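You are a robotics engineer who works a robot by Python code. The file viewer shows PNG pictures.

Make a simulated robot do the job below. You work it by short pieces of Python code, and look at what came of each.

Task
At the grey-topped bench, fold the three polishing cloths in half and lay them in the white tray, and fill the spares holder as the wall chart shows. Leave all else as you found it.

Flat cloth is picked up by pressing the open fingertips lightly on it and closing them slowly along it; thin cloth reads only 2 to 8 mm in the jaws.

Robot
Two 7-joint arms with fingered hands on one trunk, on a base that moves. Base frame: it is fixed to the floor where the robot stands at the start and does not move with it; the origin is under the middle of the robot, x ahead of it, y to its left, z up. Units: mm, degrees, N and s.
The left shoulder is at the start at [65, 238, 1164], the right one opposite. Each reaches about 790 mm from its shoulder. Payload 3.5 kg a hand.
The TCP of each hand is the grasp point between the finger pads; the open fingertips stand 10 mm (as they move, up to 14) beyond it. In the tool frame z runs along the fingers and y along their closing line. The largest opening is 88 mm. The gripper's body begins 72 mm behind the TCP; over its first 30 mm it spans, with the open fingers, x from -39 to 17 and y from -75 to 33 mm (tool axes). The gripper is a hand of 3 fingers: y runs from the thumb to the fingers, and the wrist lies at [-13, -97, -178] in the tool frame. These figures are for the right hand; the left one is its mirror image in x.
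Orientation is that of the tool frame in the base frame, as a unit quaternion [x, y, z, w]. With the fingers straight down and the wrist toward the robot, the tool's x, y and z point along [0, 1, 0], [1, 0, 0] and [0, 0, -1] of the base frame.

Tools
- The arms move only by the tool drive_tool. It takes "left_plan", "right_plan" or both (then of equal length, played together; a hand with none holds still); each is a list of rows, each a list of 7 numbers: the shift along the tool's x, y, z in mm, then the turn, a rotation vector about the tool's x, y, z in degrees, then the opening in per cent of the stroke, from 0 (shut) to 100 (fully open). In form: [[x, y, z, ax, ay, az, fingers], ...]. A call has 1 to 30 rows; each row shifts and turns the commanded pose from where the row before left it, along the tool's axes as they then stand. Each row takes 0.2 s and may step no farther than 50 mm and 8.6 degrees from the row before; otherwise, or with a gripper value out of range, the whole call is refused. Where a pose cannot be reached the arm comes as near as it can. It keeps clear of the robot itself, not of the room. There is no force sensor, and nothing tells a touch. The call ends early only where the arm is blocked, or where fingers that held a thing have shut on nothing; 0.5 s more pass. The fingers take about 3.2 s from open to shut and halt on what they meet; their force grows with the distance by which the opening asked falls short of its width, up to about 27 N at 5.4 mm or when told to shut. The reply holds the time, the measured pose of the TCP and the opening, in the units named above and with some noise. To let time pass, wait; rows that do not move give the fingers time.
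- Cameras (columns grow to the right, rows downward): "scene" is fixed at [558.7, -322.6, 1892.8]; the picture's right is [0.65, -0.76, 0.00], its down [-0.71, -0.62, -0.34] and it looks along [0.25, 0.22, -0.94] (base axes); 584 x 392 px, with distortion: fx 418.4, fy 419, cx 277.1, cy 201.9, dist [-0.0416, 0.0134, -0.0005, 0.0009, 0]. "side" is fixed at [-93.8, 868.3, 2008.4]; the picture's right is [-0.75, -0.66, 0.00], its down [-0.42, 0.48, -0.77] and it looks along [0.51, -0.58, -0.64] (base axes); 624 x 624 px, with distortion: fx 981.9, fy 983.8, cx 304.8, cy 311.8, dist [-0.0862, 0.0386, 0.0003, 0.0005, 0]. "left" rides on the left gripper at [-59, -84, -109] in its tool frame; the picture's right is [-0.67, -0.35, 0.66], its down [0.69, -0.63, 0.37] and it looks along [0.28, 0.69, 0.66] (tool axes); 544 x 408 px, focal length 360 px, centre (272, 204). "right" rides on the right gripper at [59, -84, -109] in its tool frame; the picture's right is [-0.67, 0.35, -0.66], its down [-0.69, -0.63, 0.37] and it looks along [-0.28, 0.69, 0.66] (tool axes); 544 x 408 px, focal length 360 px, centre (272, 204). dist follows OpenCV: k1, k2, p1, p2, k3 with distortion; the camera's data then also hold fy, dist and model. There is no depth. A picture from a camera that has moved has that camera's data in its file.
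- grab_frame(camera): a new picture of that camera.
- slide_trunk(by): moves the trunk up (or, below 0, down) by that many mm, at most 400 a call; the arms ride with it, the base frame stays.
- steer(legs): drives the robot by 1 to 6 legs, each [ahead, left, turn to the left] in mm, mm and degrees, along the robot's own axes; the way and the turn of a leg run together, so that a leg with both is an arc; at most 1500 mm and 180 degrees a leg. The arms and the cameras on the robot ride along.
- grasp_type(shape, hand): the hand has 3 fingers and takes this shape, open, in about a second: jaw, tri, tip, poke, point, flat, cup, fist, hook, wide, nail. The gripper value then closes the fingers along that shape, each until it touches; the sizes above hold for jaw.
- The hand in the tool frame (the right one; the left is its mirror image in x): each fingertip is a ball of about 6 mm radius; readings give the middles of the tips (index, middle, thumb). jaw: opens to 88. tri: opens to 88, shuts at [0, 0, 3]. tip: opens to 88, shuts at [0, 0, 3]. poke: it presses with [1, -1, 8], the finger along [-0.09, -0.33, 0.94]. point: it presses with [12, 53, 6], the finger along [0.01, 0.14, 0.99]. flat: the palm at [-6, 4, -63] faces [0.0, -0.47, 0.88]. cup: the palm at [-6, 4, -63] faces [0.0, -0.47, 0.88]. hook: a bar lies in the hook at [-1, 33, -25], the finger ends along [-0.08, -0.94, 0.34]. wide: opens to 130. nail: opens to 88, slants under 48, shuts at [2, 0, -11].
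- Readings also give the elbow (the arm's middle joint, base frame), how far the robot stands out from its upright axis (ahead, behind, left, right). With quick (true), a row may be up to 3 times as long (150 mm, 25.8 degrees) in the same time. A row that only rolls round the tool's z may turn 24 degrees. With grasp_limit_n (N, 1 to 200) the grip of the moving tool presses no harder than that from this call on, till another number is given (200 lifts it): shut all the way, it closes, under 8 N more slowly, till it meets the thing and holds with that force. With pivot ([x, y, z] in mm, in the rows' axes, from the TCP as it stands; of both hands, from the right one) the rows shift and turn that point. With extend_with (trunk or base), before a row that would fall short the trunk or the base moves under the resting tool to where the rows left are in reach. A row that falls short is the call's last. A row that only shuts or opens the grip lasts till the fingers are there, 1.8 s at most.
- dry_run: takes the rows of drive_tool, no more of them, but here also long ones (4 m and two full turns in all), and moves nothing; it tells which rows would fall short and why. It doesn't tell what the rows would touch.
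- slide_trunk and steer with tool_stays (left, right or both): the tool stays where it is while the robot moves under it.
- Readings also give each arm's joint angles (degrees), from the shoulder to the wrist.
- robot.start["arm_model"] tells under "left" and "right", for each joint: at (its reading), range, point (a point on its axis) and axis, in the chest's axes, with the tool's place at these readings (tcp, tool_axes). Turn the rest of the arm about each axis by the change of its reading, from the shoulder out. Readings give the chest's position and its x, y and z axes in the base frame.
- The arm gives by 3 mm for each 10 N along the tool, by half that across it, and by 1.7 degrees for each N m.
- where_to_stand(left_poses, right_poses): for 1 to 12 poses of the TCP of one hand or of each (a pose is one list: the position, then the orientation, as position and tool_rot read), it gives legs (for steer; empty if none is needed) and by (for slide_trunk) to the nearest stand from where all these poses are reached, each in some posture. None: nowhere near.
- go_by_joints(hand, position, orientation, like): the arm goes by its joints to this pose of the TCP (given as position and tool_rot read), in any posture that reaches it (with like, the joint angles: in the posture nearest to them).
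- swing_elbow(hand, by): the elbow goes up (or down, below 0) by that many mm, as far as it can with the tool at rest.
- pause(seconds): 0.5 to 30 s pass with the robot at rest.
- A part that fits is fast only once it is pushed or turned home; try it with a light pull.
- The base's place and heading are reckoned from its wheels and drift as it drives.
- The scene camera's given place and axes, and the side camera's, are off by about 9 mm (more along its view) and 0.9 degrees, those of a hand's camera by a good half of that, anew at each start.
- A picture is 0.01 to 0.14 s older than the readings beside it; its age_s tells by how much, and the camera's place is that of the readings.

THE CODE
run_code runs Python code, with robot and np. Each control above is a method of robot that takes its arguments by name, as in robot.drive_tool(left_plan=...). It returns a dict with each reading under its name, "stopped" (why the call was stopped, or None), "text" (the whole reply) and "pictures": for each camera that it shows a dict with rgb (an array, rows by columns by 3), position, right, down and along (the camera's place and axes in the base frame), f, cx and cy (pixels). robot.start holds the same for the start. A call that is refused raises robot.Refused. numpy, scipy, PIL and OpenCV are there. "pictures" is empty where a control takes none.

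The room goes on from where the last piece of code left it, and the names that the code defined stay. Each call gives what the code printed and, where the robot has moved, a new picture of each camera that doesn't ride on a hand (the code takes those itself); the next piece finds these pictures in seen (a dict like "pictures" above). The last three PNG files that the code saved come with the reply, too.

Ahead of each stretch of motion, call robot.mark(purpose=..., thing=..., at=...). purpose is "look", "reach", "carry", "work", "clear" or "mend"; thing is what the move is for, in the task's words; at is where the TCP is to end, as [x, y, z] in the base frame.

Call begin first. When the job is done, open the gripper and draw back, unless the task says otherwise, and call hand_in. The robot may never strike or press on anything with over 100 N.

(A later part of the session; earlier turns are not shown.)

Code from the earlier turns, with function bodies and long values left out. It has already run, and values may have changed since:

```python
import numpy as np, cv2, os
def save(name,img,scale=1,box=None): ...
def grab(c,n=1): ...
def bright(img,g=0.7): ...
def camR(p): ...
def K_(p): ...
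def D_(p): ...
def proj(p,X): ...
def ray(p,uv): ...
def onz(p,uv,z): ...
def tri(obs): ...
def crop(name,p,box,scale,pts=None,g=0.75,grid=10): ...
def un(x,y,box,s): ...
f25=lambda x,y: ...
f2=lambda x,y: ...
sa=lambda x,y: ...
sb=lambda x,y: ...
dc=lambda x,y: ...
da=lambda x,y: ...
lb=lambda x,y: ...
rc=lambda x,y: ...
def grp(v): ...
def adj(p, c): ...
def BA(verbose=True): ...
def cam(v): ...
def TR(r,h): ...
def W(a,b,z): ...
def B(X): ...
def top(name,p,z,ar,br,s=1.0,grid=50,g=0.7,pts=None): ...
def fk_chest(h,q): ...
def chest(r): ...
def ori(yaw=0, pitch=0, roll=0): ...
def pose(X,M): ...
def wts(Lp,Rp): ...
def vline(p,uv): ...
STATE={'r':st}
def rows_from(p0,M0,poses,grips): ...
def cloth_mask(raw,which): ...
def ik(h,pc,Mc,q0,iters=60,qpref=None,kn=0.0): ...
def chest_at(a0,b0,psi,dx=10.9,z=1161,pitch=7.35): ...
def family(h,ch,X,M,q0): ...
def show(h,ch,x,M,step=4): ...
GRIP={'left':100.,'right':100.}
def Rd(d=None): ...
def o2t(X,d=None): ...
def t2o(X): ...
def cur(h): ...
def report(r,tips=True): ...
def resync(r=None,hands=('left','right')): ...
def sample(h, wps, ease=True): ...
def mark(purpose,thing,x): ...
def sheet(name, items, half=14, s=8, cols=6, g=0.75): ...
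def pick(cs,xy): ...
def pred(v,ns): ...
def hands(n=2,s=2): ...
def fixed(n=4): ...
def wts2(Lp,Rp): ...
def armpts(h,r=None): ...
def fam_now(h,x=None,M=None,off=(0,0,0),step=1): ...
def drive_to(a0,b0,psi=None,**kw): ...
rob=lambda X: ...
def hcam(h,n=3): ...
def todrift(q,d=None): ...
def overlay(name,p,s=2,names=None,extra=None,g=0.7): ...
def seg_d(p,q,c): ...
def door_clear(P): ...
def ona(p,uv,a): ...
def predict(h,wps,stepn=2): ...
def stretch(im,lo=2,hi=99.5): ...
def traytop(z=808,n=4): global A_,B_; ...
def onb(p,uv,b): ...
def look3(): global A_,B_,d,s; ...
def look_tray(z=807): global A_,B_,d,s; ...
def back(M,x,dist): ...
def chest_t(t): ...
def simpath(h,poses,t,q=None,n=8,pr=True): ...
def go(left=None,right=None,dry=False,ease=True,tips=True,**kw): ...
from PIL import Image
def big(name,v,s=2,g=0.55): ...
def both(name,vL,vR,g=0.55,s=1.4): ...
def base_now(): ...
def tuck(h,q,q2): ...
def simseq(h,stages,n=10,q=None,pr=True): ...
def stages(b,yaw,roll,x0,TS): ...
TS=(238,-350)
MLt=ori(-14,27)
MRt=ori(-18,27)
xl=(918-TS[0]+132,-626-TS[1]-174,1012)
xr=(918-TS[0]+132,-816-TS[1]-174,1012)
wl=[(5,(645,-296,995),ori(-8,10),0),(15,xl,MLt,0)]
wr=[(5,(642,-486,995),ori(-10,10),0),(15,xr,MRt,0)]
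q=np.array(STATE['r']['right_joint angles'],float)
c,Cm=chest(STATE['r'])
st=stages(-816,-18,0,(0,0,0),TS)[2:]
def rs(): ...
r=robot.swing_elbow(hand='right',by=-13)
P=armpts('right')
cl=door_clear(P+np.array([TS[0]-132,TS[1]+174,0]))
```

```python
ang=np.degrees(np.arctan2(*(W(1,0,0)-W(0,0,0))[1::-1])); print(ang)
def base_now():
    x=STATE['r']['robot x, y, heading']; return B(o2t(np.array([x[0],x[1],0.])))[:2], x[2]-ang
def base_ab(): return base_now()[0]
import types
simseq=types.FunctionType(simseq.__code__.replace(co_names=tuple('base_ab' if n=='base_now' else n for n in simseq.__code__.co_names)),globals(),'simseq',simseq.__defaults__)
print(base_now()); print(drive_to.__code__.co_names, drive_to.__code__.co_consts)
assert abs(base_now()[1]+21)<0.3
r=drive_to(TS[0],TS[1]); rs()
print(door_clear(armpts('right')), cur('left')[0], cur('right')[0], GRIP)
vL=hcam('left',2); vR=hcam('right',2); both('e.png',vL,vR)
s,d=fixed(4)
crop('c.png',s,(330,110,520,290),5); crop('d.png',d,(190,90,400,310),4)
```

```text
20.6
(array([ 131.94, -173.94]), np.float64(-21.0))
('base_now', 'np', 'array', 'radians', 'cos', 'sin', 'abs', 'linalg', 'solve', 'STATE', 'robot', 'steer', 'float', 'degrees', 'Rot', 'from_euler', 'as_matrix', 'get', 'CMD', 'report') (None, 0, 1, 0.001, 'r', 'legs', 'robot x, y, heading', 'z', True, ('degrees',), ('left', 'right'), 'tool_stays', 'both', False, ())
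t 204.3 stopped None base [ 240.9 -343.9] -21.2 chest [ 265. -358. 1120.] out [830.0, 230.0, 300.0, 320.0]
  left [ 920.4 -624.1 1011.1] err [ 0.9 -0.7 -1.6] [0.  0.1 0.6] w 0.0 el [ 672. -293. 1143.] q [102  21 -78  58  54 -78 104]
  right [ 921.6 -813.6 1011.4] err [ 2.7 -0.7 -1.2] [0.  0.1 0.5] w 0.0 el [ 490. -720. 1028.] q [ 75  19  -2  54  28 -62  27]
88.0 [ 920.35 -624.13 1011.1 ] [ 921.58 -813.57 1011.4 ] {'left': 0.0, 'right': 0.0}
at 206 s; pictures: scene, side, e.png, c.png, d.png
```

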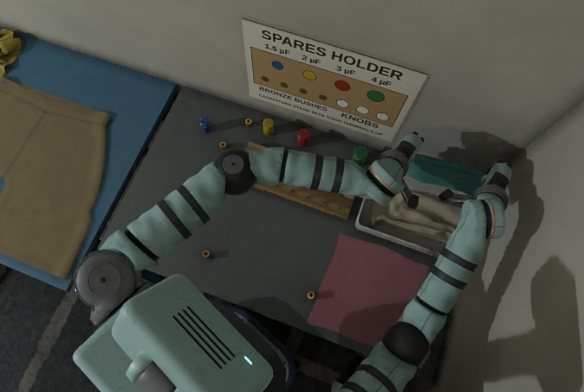

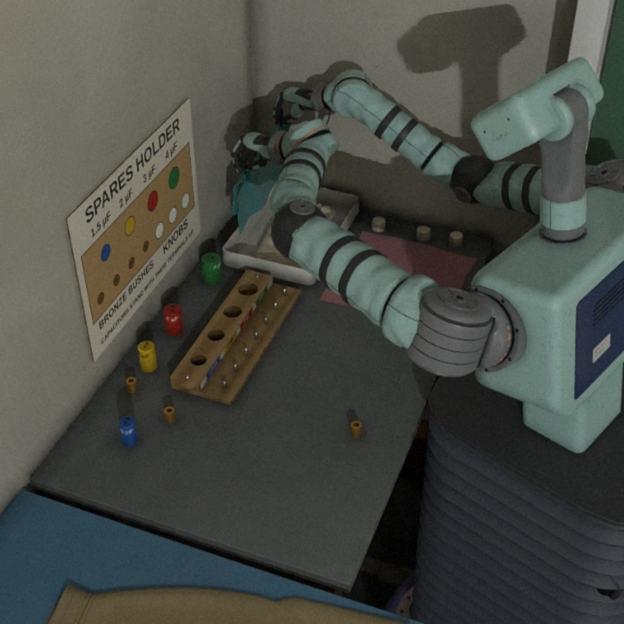

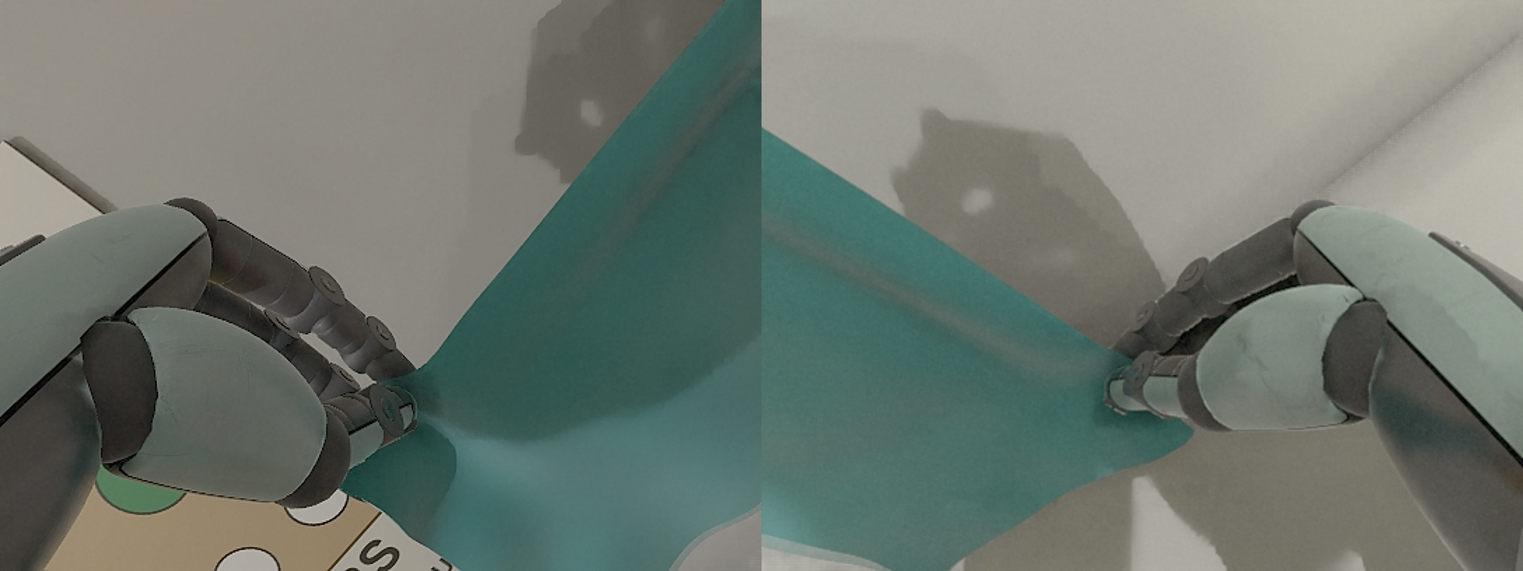

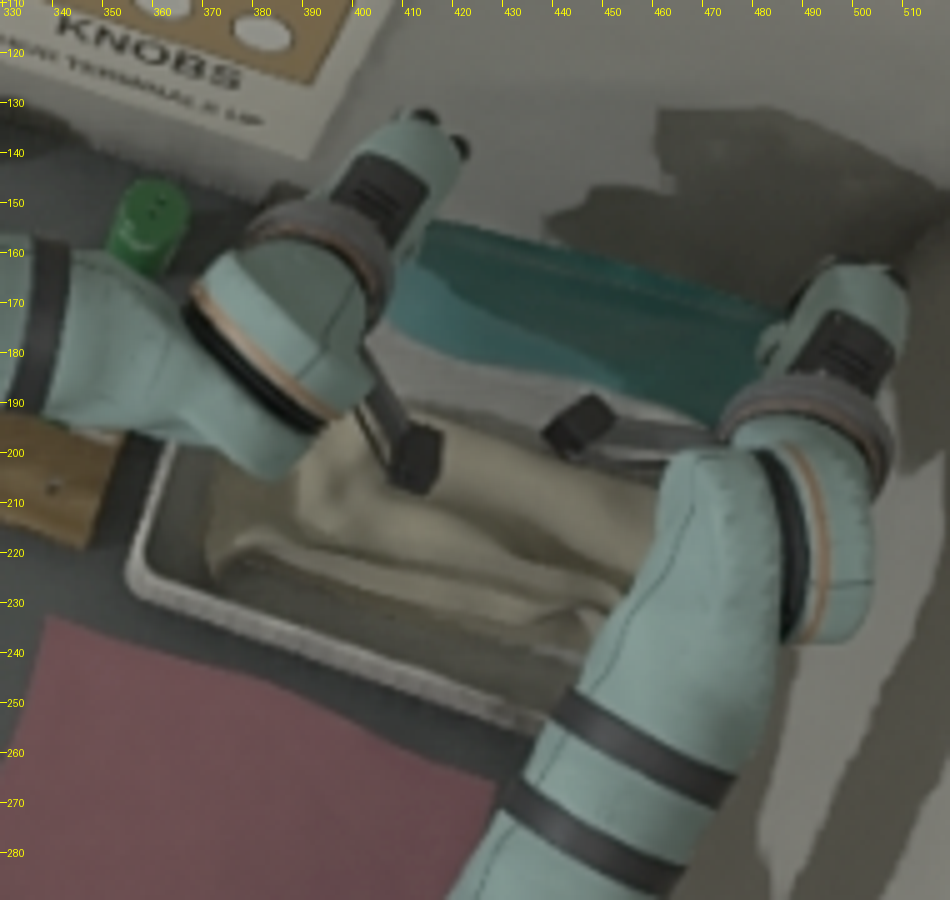

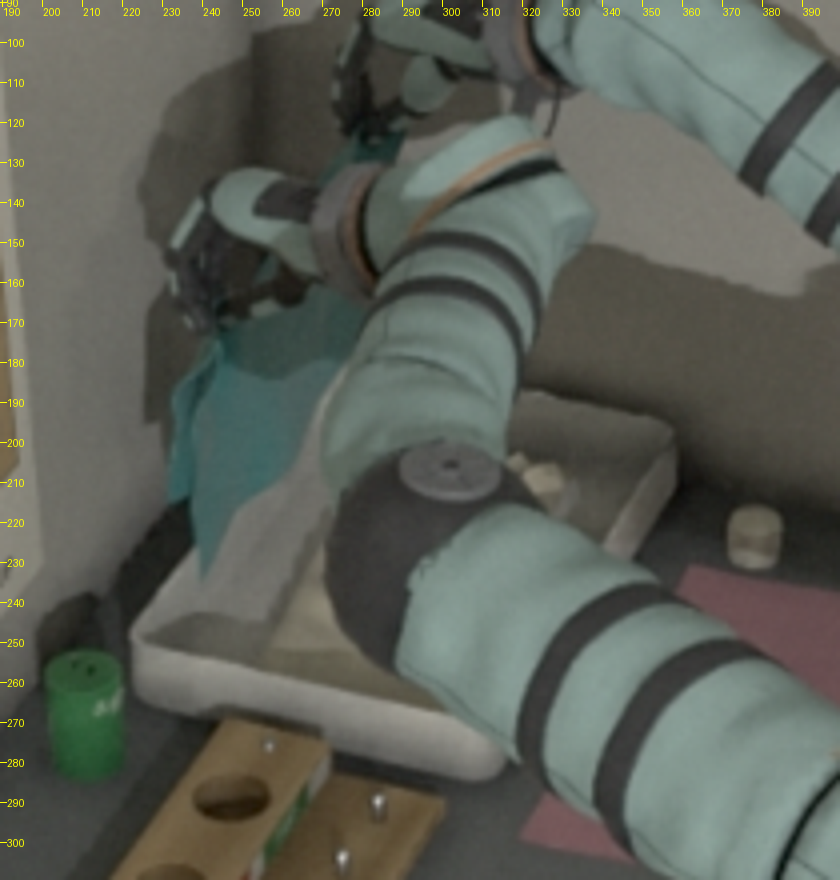

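```python
for nm,p in (('long',(239.7,234.5)),('short',(231.5,215)),('top',(243,175))):
    print(nm,[B(onb(d,p,b)).round(0).tolist() for b in (-590,-600,-610)])
for p in ((247,219),(255,212),(262,205)):
    print('edge',[B(ona(d,p,a)).round(0).tolist() for a in (915,925,935)])
for p in ((407.5,175),(420,181.5),(450,186.5),(475,195)):
    print('scene',[B(ona(s,p,a)).round(0).tolist() for a in (915,925,935)])
k=1/1.4/2*2
def e2(x,y,side): return ((x-(762 if side=='R' else 0))/1.4,y/1.4)
for p in ((672,570),(700,535),(760,508)):
    print('L',[B(ona(vL,e2(*p,'L'),a)).round(0).tolist() for a in (915,925,935)])
for p in ((765,543),(850,555),(920,570)):
    print('R',[B(ona(vR,e2(*p,'R'),a)).round(0).tolist() for a in (915,925,935)])
```

```text
long [[652.0, -875.0, 877.0], [653.0, -886.0, 869.0], [654.0, -897.0, 861.0]]
short [[666.0, -881.0, 919.0], [667.0, -892.0, 912.0], [669.0, -903.0, 904.0]]
top [[639.0, -871.0, 1018.0], [640.0, -882.0, 1011.0], [641.0, -893.0, 1004.0]]
edge [[638.0, -903.0, 895.0], [640.0, -926.0, 879.0], [642.0, -950.0, 863.0]]
edge [[624.0, -940.0, 887.0], [626.0, -964.0, 870.0], [628.0, -988.0, 854.0]]
edge [[612.0, -974.0, 881.0], [613.0, -998.0, 865.0], [615.0, -1022.0, 849.0]]
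scene [[624.0, -940.0, 886.0], [632.0, -947.0, 866.0], [641.0, -953.0, 846.0]]
scene [[611.0, -975.0, 873.0], [619.0, -983.0, 853.0], [627.0, -990.0, 833.0]]
scene [[586.0, -1041.0, 900.0], [594.0, -1049.0, 881.0], [601.0, -1058.0, 861.0]]
scene [[563.0, -1102.0, 899.0], [570.0, -1111.0, 880.0], [578.0, -1121.0, 861.0]]
L [[633.0, -917.0, 893.0], [643.0, -919.0, 879.0], [653.0, -921.0, 865.0]]
L [[628.0, -931.0, 895.0], [637.0, -934.0, 881.0], [646.0, -938.0, 867.0]]
L [[620.0, -950.0, 883.0], [629.0, -955.0, 868.0], [638.0, -959.0, 853.0]]
R [[587.0, -1040.0, 892.0], [594.0, -1049.0, 873.0], [601.0, -1057.0, 855.0]]
R [[578.0, -1064.0, 896.0], [584.0, -1075.0, 878.0], [591.0, -1086.0, 861.0]]
R [[569.0, -1088.0, 898.0], [574.0, -1101.0, 880.0], [580.0, -1115.0, 862.0]]
at 206 s; pictures: none, as the robot has not moved
```

```python
mark('carry','teal polishing cloth',(902,-720,908))
bl,br=-626,-816
wl=[(5,(917,bl,946),MLt,0),(8,(900,bl,926),MLt,0),(11,(902,bl,909),MLt,0)]
wr=[(5,(917,br,946),MRt,0),(8,(900,br,926),MRt,0),(11,(902,br,909),MRt,0)]
go(left=wl,right=wr,dry=True)
r=go(left=wl,right=wr)
print(door_clear(armpts('right')))
vL=hcam('left',2); vR=hcam('right',2); both('e.png',vL,vR)
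s,d=fixed(4)
crop('c.png',s,(340,130,500,280),6); crop('d.png',d,(200,140,380,300),5)
```

```text
left max step 17.2 0.1
right max step 17.3 0.1
every row is in reach
t 208.4 stopped None base [ 240.9 -343.9] -21.2 chest [ 264. -357. 1119.] out [810.0, 230.0, 300.0, 340.0]
  left [ 901.  -624.8  909.8] err [-1.   1.2  0.8] [-0.   0.2  0.3] w 0.0 el [ 667. -299. 1089.] q [ 94  17 -83  58  44 -76 113]
      tips [[-4.5, 7.0, 3.1], [10.4, 2.4, 3.0], [-0.1, -1.4, 1.1]]
  right [ 900.7 -814.   909.9] err [-1.3  2.   0.9] [0.  0.2 0.2] w 0.0 el [ 459. -720.  967.] q [ 63  18  -4  58  24 -52  26]
      tips [[5.7, 9.0, 4.0], [-8.4, 6.9, 2.8], [0.6, -0.2, 3.4]]
78.0
at 209 s; pictures: scene, side, e.png, c.png, d.png
```

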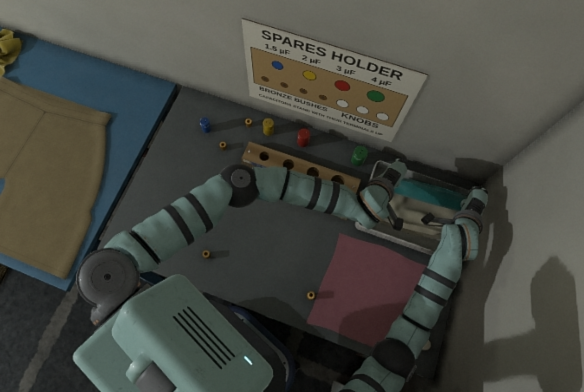

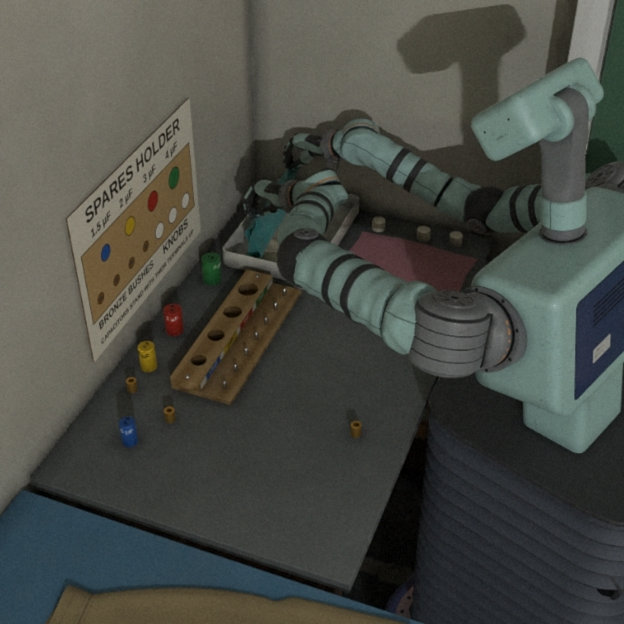

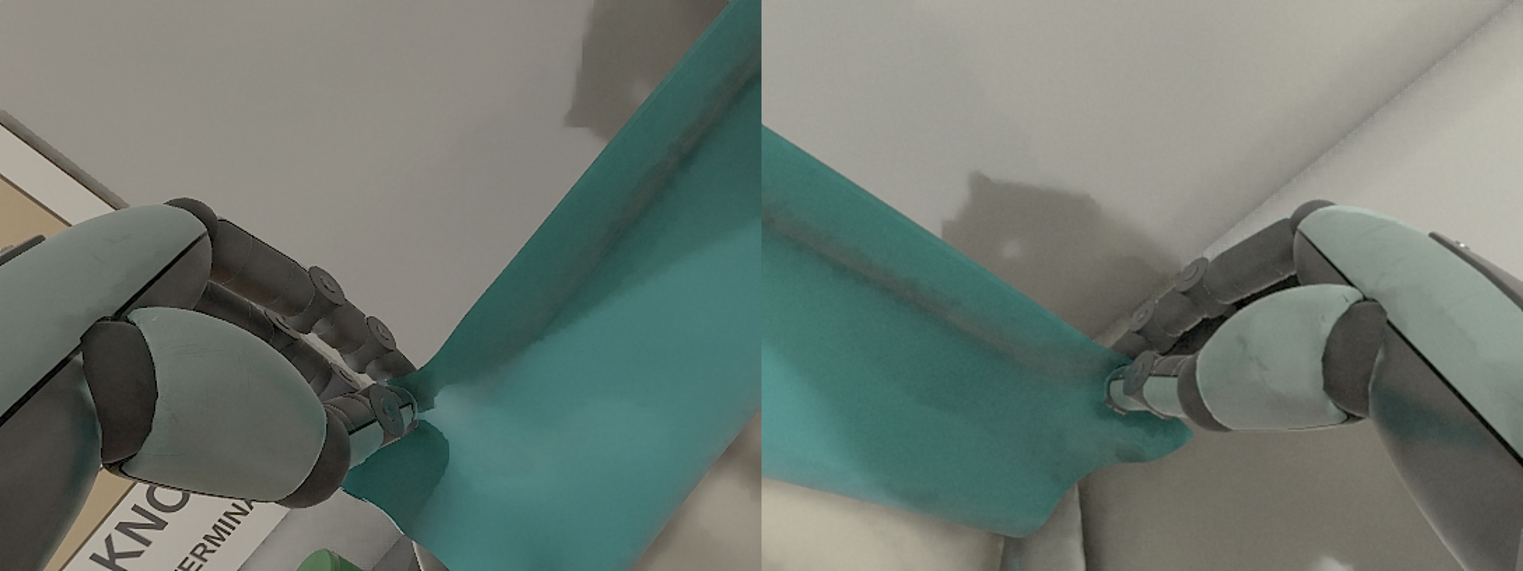

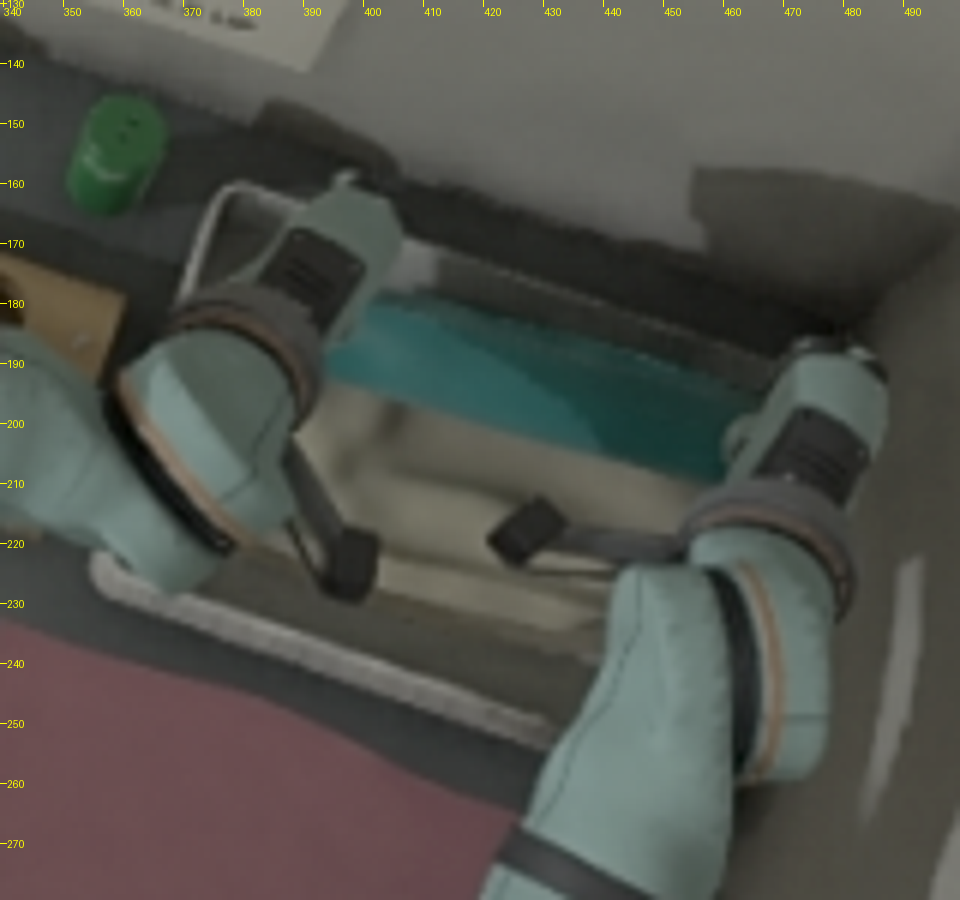

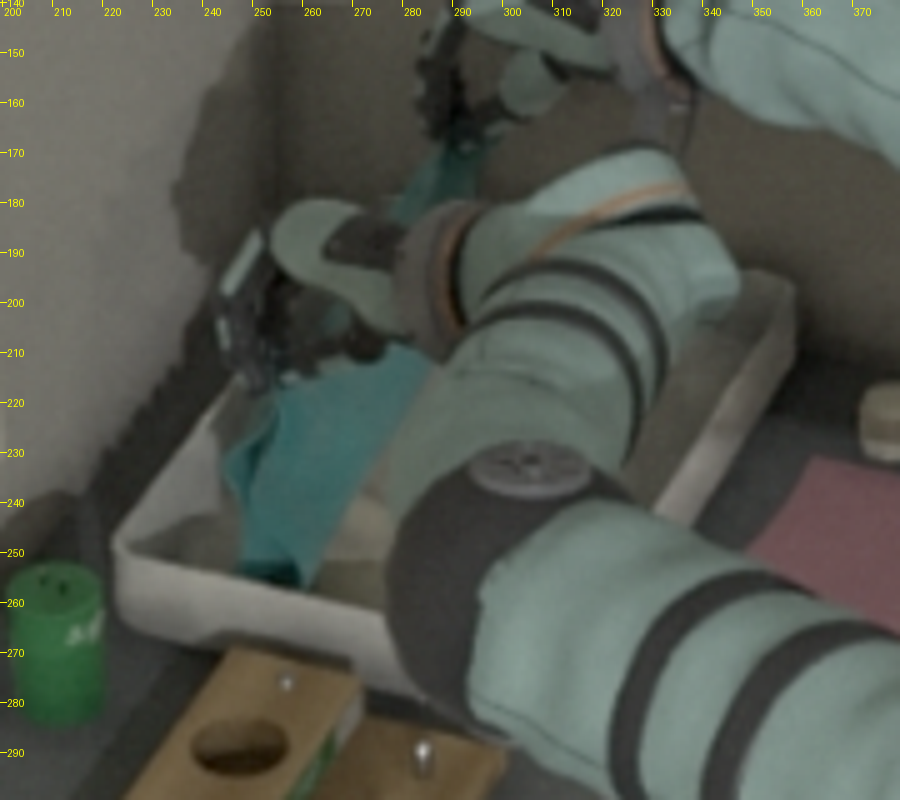

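```python
mark('work','teal polishing cloth',(826,-720,832))
ML2=ori(-14,17); MR2=ori(-18,17)
wl=[(2,(898,bl,900),MLt,0),(12,(826,bl,833),ML2,0)]
wr=[(2,(898,br,900),MRt,0),(12,(826,br,833),MR2,0)]
predict('right',wr,4)
r=go(left=wl,right=wr)
print(door_clear(armpts('right')))
vL=hcam('left',2); vR=hcam('right',2); both('e.png',vL,vR)
s,d=fixed(4)
top('c.png',s,815,(740,980),(-890,-550),3,20,0.6); crop('d.png',d,(200,140,380,300),5)
```

```text
right 4 e 0.0 [ 59.  18.  -4.  60.  23. -52.  26.] el [ 448. -722.  950.] wr [ 724. -776. 1008.] 73.0
   right 8 e 0.0 [ 53.  18.  -3.  68.  27. -60.  27.] el [ 423. -725.  924.] wr [ 697. -780.  988.] 60.0
   right 12 e 0.0 [ 50.  18.  -3.  71.  30. -65.  27.] el [ 409. -726.  912.] wr [ 683. -783.  979.] 52.0
t 212.2 stopped stopped in row 12 (right hand): the arm was blocked; the commanded pose is now the measured one base [ 240.9 -343.9] -21.2 chest [ 263. -357. 1120.] out [750.0, 230.0, 300.0, 340.0]
  left [ 827.6 -625.3  837.1] err [1.6 0.7 4.1] [-0.4 -0.7  0.2] w 0.0 el [ 658. -299. 1053.] q [ 87  14 -82  65  48 -84 118]
      tips [[-4.5, 7.0, 3.1], [10.4, 2.4, 3.0], [-0.1, -1.4, 1.1]]
  right [ 830.3 -811.5  841.3] err [4.3 4.5 8.3] [-0.3 -1.   0.2] w 0.0 el [ 413. -712.  910.] q [ 50  15   1  72  27 -65  24]
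      tips [[5.7, 9.0, 4.0], [-8.4, 6.9, 2.8], [0.6, -0.2, 3.4]]
clock: 212.2
left_position: [994.7, -294.1, 837.1]
left_tool_rot: [0.656, 0.739, 0.114, 0.104]
left_grip_width: 0.0
left_shape: jaw
left_fingertips: [[-4.5, 7.0, 3.1], [10.4, 2.4, 3.0], [-0.1, -1.4, 1.1]]
left_joint angles: [87.2, 14.0, -82.5, 64.8, 48.2, -84.1, 118.5]
left_elbow: [721.0, -48.0, 1053.0]
right_position: [1062.7, -467.5, 841.3]
right_tool_rot: [0.681, 0.715, 0.114, 0.108]
right_grip_width: 0.0
right_shape: jaw
right_fingertips: [[5.7, 9.0, 4.0], [-8.4, 6.9, 2.8], [0.6, -0.2, 3.4]]
right_joint angles: [49.8, 15.0, 1.2, 71.9, 27.1, -65.0, 24.4]
right_elbow: [637.0, -521.0, 910.0]
left joints allow a turn about the tool's z of: [60.0, -40.0]
right joints allow a turn about the tool's z of: [50.0, -70.0]
trunk travel left (down, up): [-198.0, 257.0]
robot x, y, heading: [346.5, -237.2, -0.6]
stands out: [750.0, 230.0, 300.0, 340.0]
chest position: [371.5, -241.8, 1119.6]
chest axes: [[0.9842, -0.0058, -0.177], [0.0061, 1.0, 0.0014], [0.177, -0.0024, 0.9842]]
stopped in row 12 (right hand): the arm was blocked; the commanded pose is now the measured one
** resynced
65.0
at 212 s; pictures: scene, side, e.png, c.png, d.png
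```

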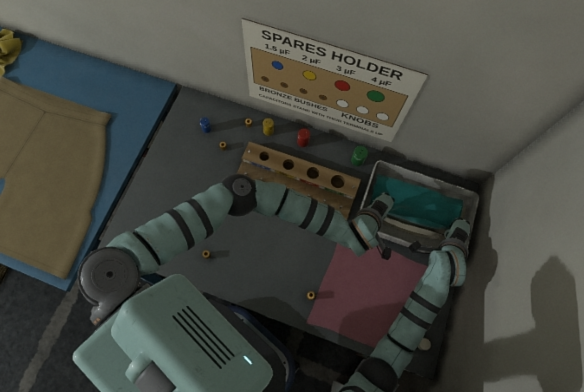

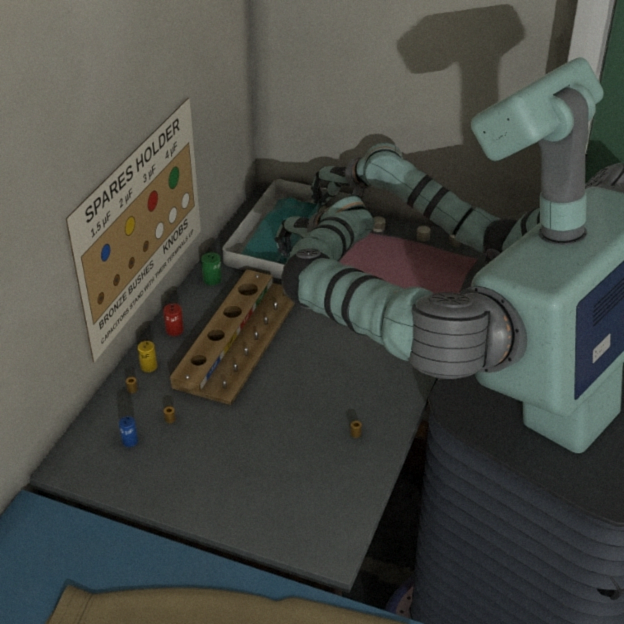

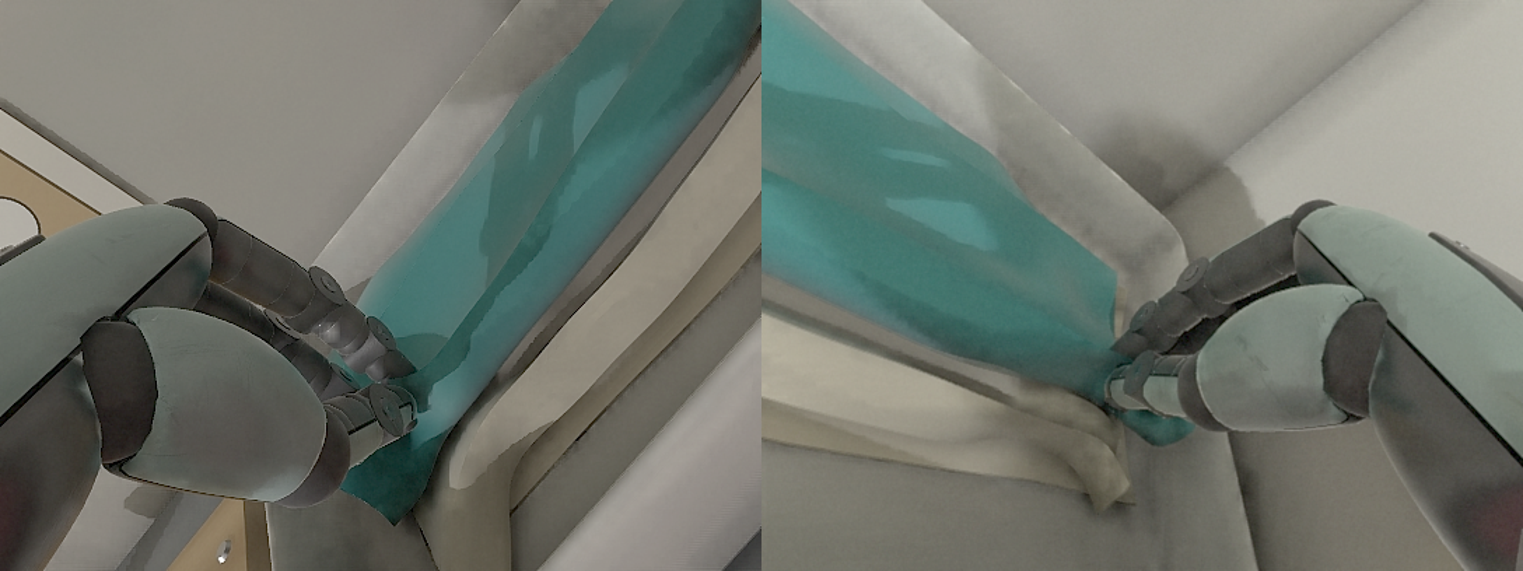

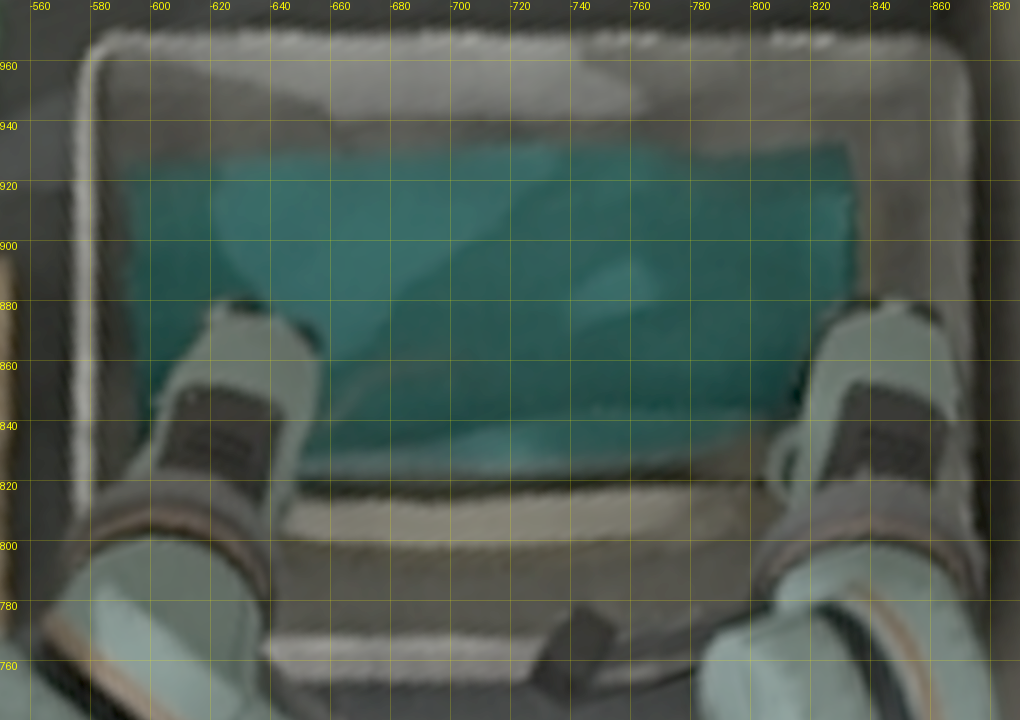

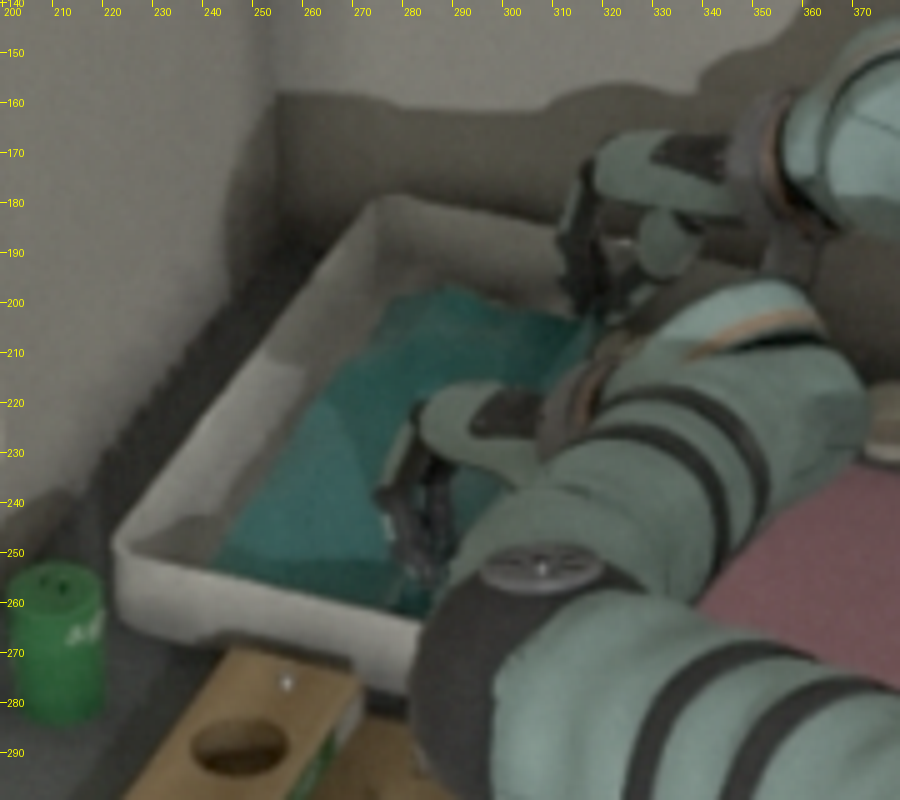

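```python
mark('clear','teal polishing cloth',(835,-718,900))
r=go(left=[(1,None,None,32)],right=[(1,None,None,32)],tips=True)
wl=[(5,(832,-625,885),ori(-14,12),40)]
wr=[(5,(840,-806,885),ori(-18,12),40)]
predict('right',wr,1)
r=go(left=wl,right=wr,tips=False)
print(door_clear(armpts('right')))
vL=hcam('left',2); vR=hcam('right',2); both('e.png',vL,vR)
s,d=fixed(4)
top('c.png',s,815,(740,980),(-890,-550),3,20,0.6); crop('d.png',d,(200,140,380,300),5)
```

```text
t 213.7 stopped None base [ 241.5 -343.7] -21.1 chest [ 264. -356. 1120.] out [760.0, 230.0, 300.0, 340.0]
  left [ 829.3 -624.   836.5] err [ 1.7  1.3 -0.6] [ 0.  -0.1  0.1] w 27.7 el [ 658. -298. 1053.] q [ 87  14 -83  65  48 -84 118]
      tips [[-5.8, 20.7, 3.9], [8.4, 20.0, 2.8], [0.1, -21.4, 3.7]]
  right [ 832.2 -810.4  840.9] err [ 1.9  1.1 -0.4] [-0.2  0.1  0.1] w 28.8 el [ 414. -711.  910.] q [ 50  15   1  72  27 -65  24]
      tips [[5.0, 20.6, 3.6], [-9.1, 19.6, 2.7], [0.2, -21.2, 1.2]]
   right 1 e 0.0 [ 51.  15.   2.  72.  28. -67.  25.] el [ 418. -713.  912.] wr [ 687. -777.  990.] 67.0
   right 2 e 0.0 [ 53.  15.   2.  72.  29. -71.  26.] el [ 426. -712.  920.] wr [ 693. -777. 1005.] 71.0
   right 3 e 0.0 [ 55.  15.   3.  70.  30. -75.  27.] el [ 436. -712.  930.] wr [ 701. -776. 1022.] 75.0
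   right 4 e 0.0 [ 57.  15.   3.  69.  31. -78.  28.] el [ 445. -712.  939.] wr [ 707. -776. 1037.] 79.0
   right 5 e 0.0 [ 58.  15.   4.  69.  32. -79.  28.] el [ 448. -712.  943.] wr [ 710. -776. 1043.] 80.0
t 215.7 stopped None base [ 241.4 -343.6] -21.1 chest [ 264. -356. 1120.] out [770.0, 230.0, 300.0, 320.0]
  left [ 833.4 -623.5  884.5] err [ 1.4  1.5 -0.5] [-0.1 -0.2 -0.1] w 33.7 el [ 667. -295. 1080.] q [ 91  16 -76  66  59 -87 110]
  right [ 840.9 -805.4  885.2] err [0.9 0.6 0.2] [ 0.2 -0.2  0.2] w 34.4 el [ 446. -710.  942.] q [ 58  15   4  69  32 -79  28]
80.0
at 216 s; pictures: scene, side, e.png, c.png, d.png
```

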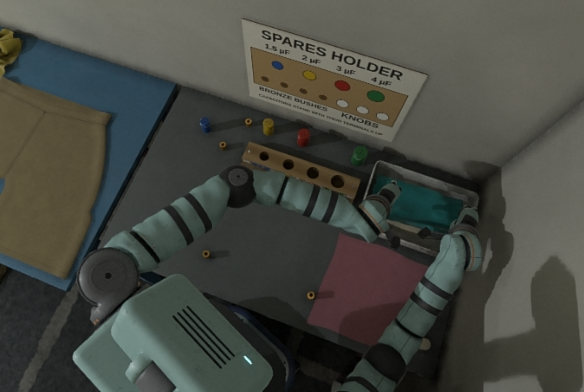

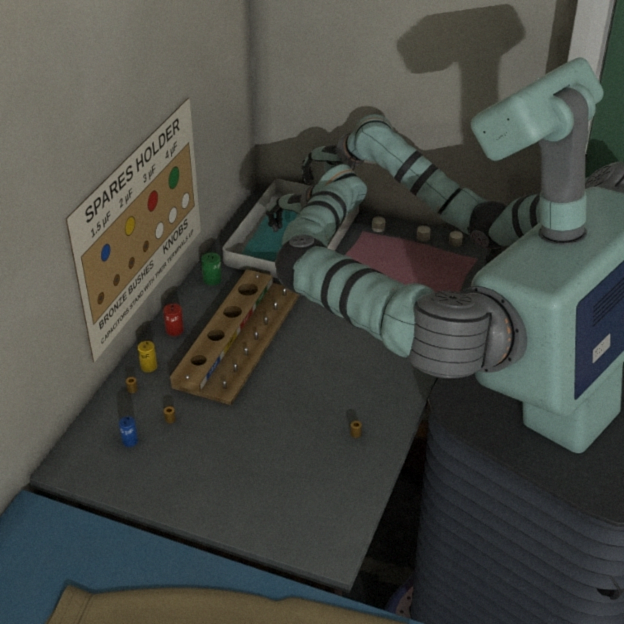

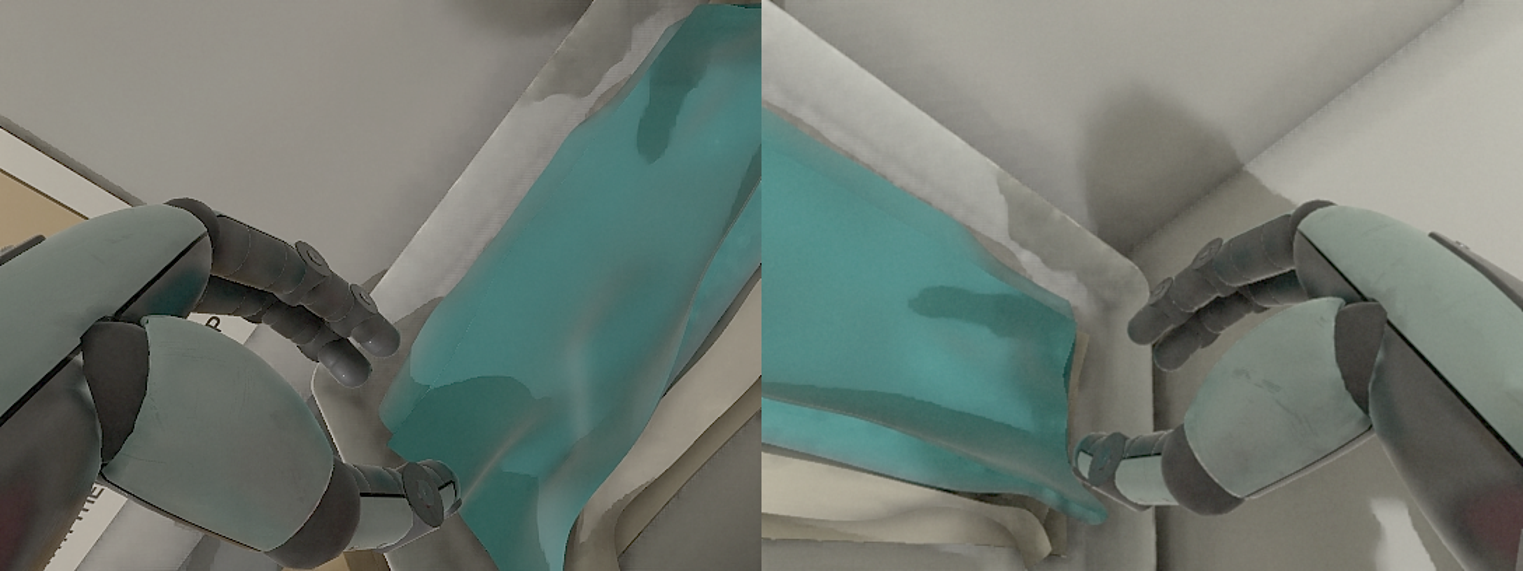

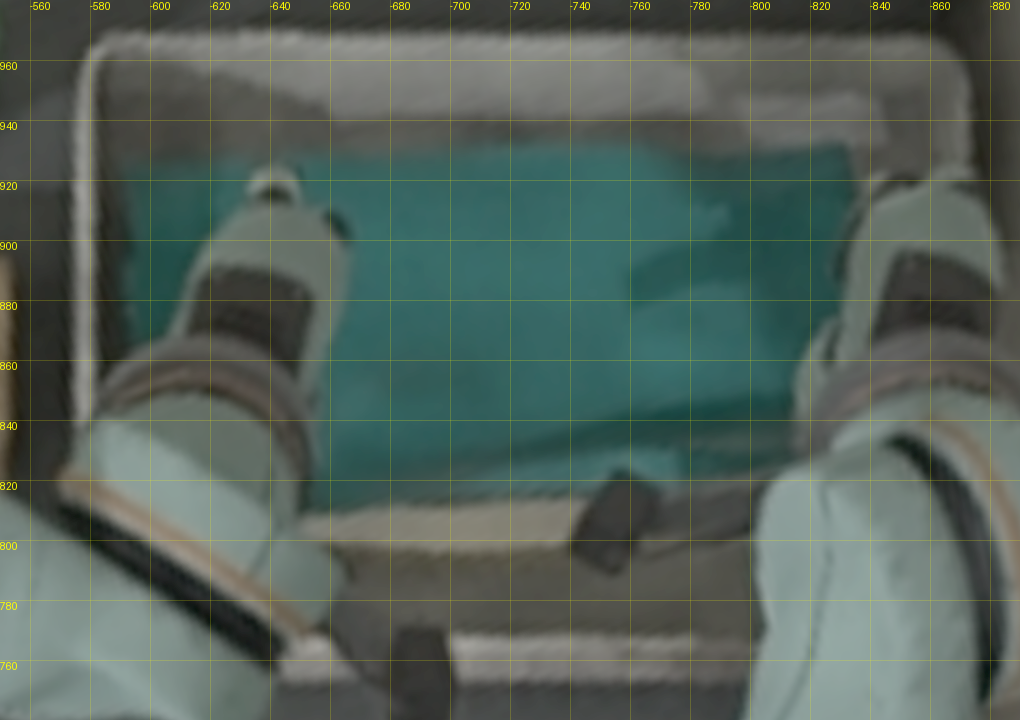

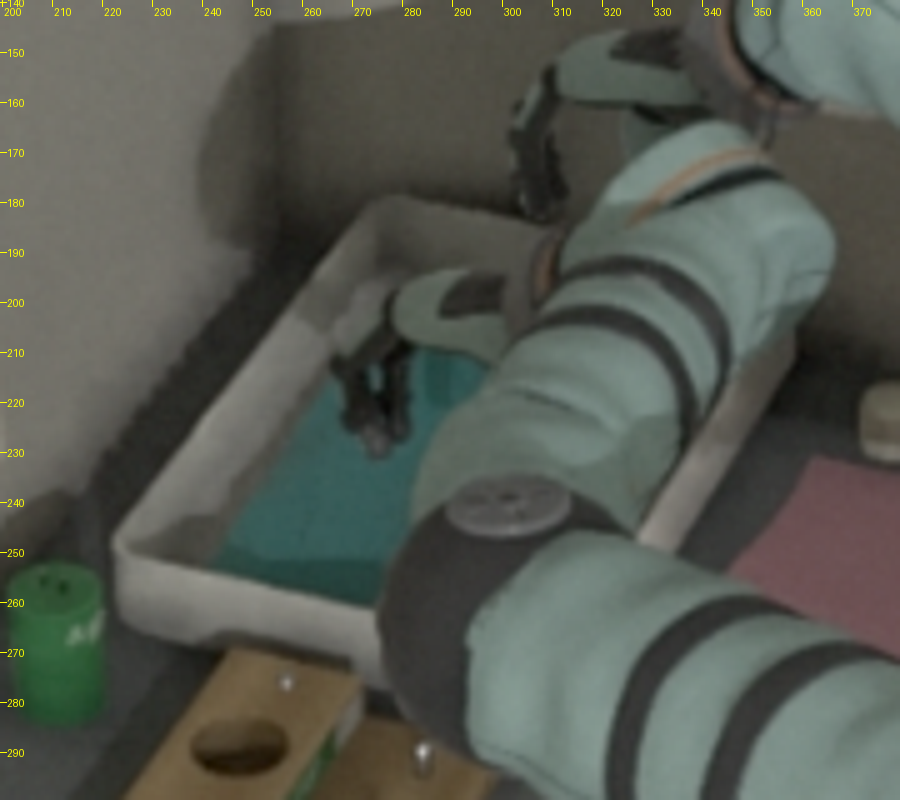

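```python
vL=hcam('left',6); vR=hcam('right',6)
top('a.png',vL,810,(770,970),(-860,-560),4,20,0.5)
top('b.png',vR,810,(770,970),(-880,-580),4,20,0.5)
crop('c.png',vL,(230,150,430,400),5,g=0.5)
```

```text
at 216 s; pictures: a.png, b.png, c.png
```

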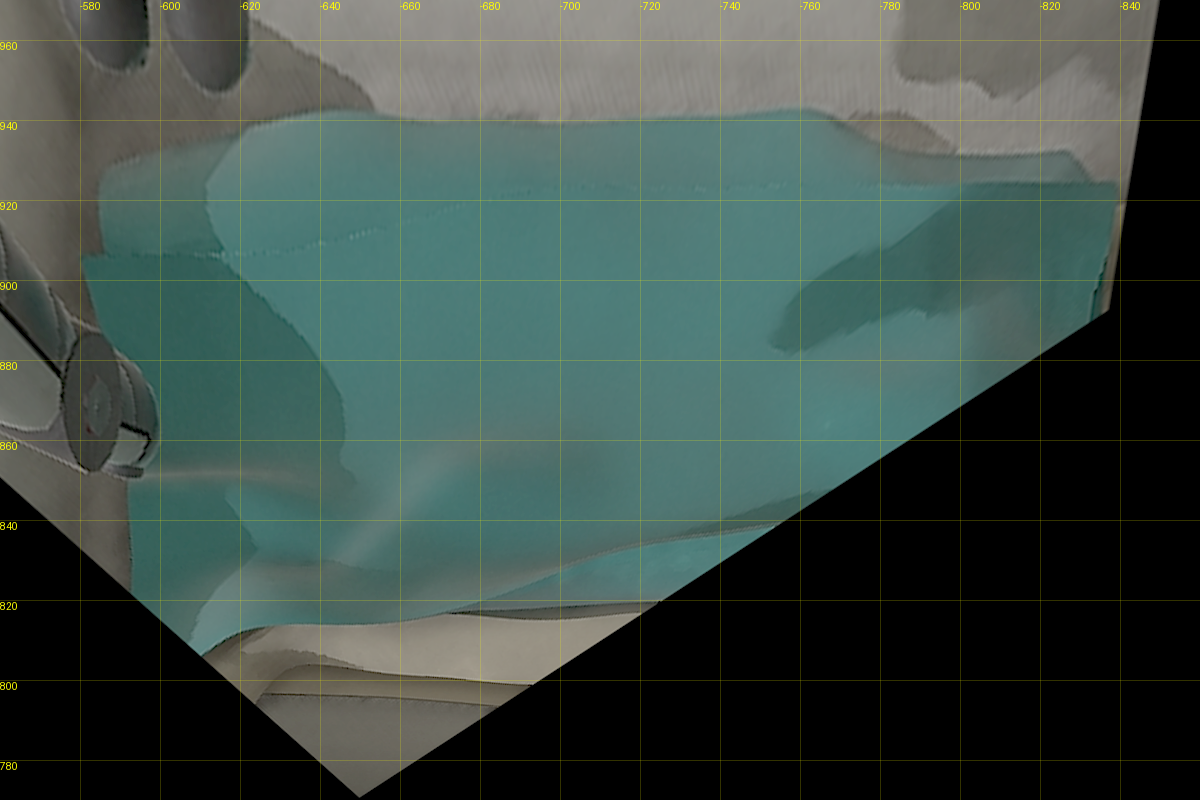

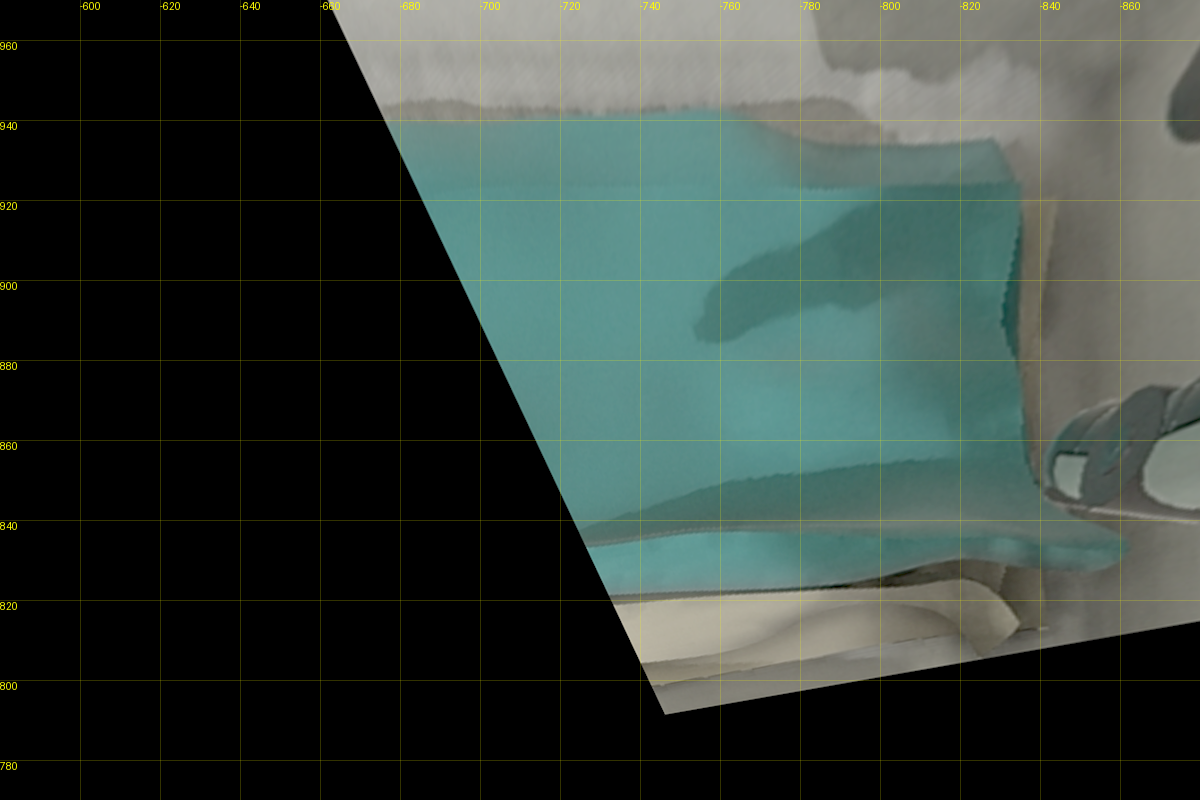

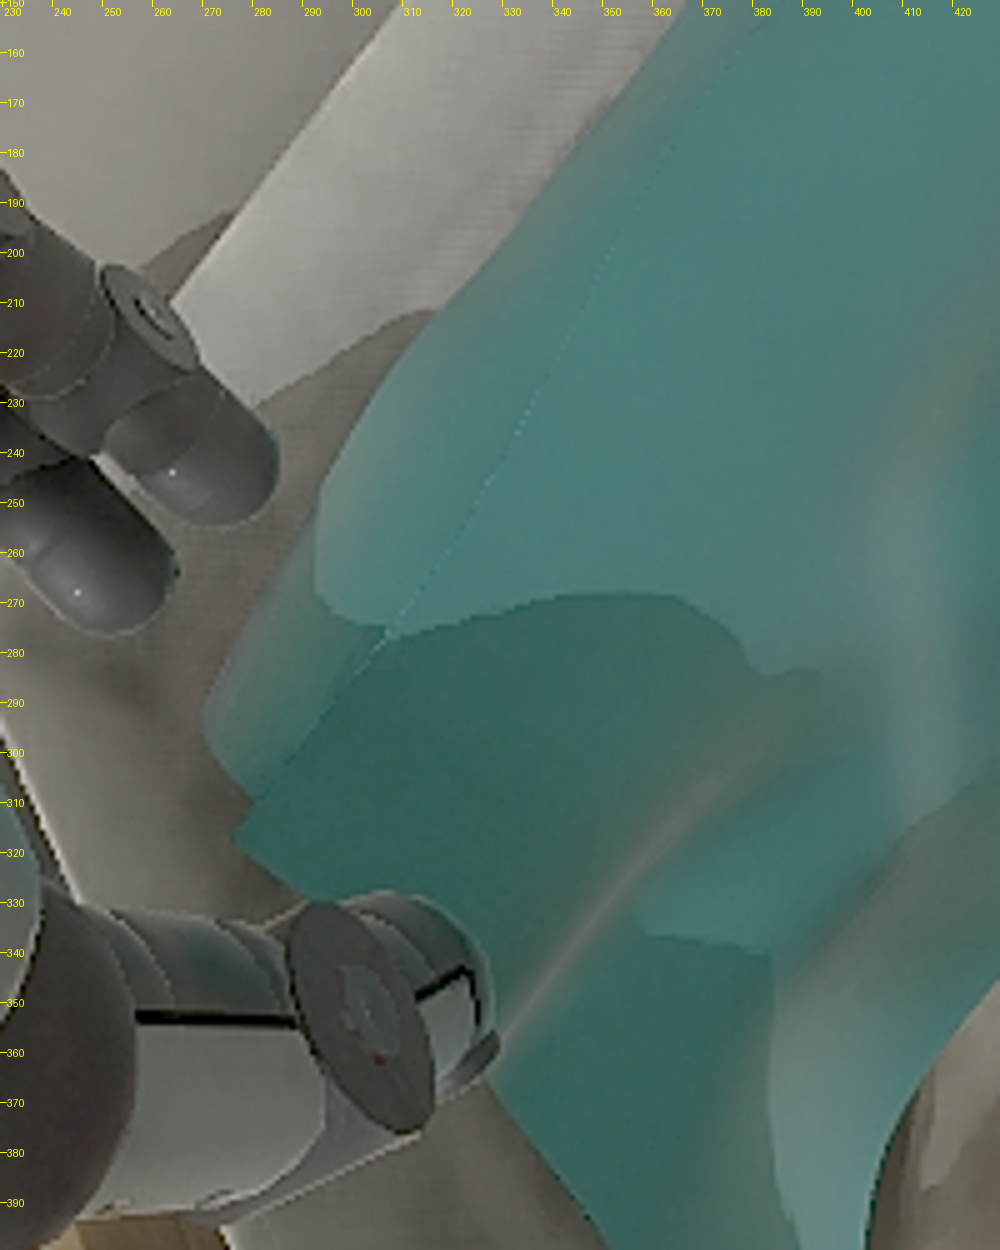

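```python
s,d=fixed(12)
def cst(name,v,box,sc,lo=1,hi=99):
    x0,y0,x1,y1=box
    im=np.asarray(v['rgb'],float)[y0:y1,x0:x1]
    a,b=np.percentile(im,lo),np.percentile(im,hi)
    im=((im-a)/(b-a)).clip(0,1)**0.8*255
    I=Image.fromarray(im.astype(np.uint8)).resize(((x1-x0)*sc,(y1-y0)*sc),Image.BICUBIC)
    from PIL import ImageDraw
    D=ImageDraw.Draw(I)
    for x in range((x0//10+1)*10,x1,10): D.line([((x-x0+.5)*sc,0),((x-x0+.5)*sc,6)],fill='yellow'); D.text(((x-x0+.5)*sc+2,6),str(x),fill='yellow')
    for y in range((y0//10+1)*10,y1,10): D.line([(0,(y-y0+.5)*sc),(6,(y-y0+.5)*sc)],fill='yellow'); D.text((8,(y-y0+.5)*sc-5),str(y),fill='yellow')
    I.save(name); return I
cst('a.png',s,(360,160,480,240),9); cst('b.png',d,(220,195,310,275),11)
cst('c.png',vR,(120,130,280,400),4)
```

```text
at 216 s; pictures: a.png, b.png, c.png
```

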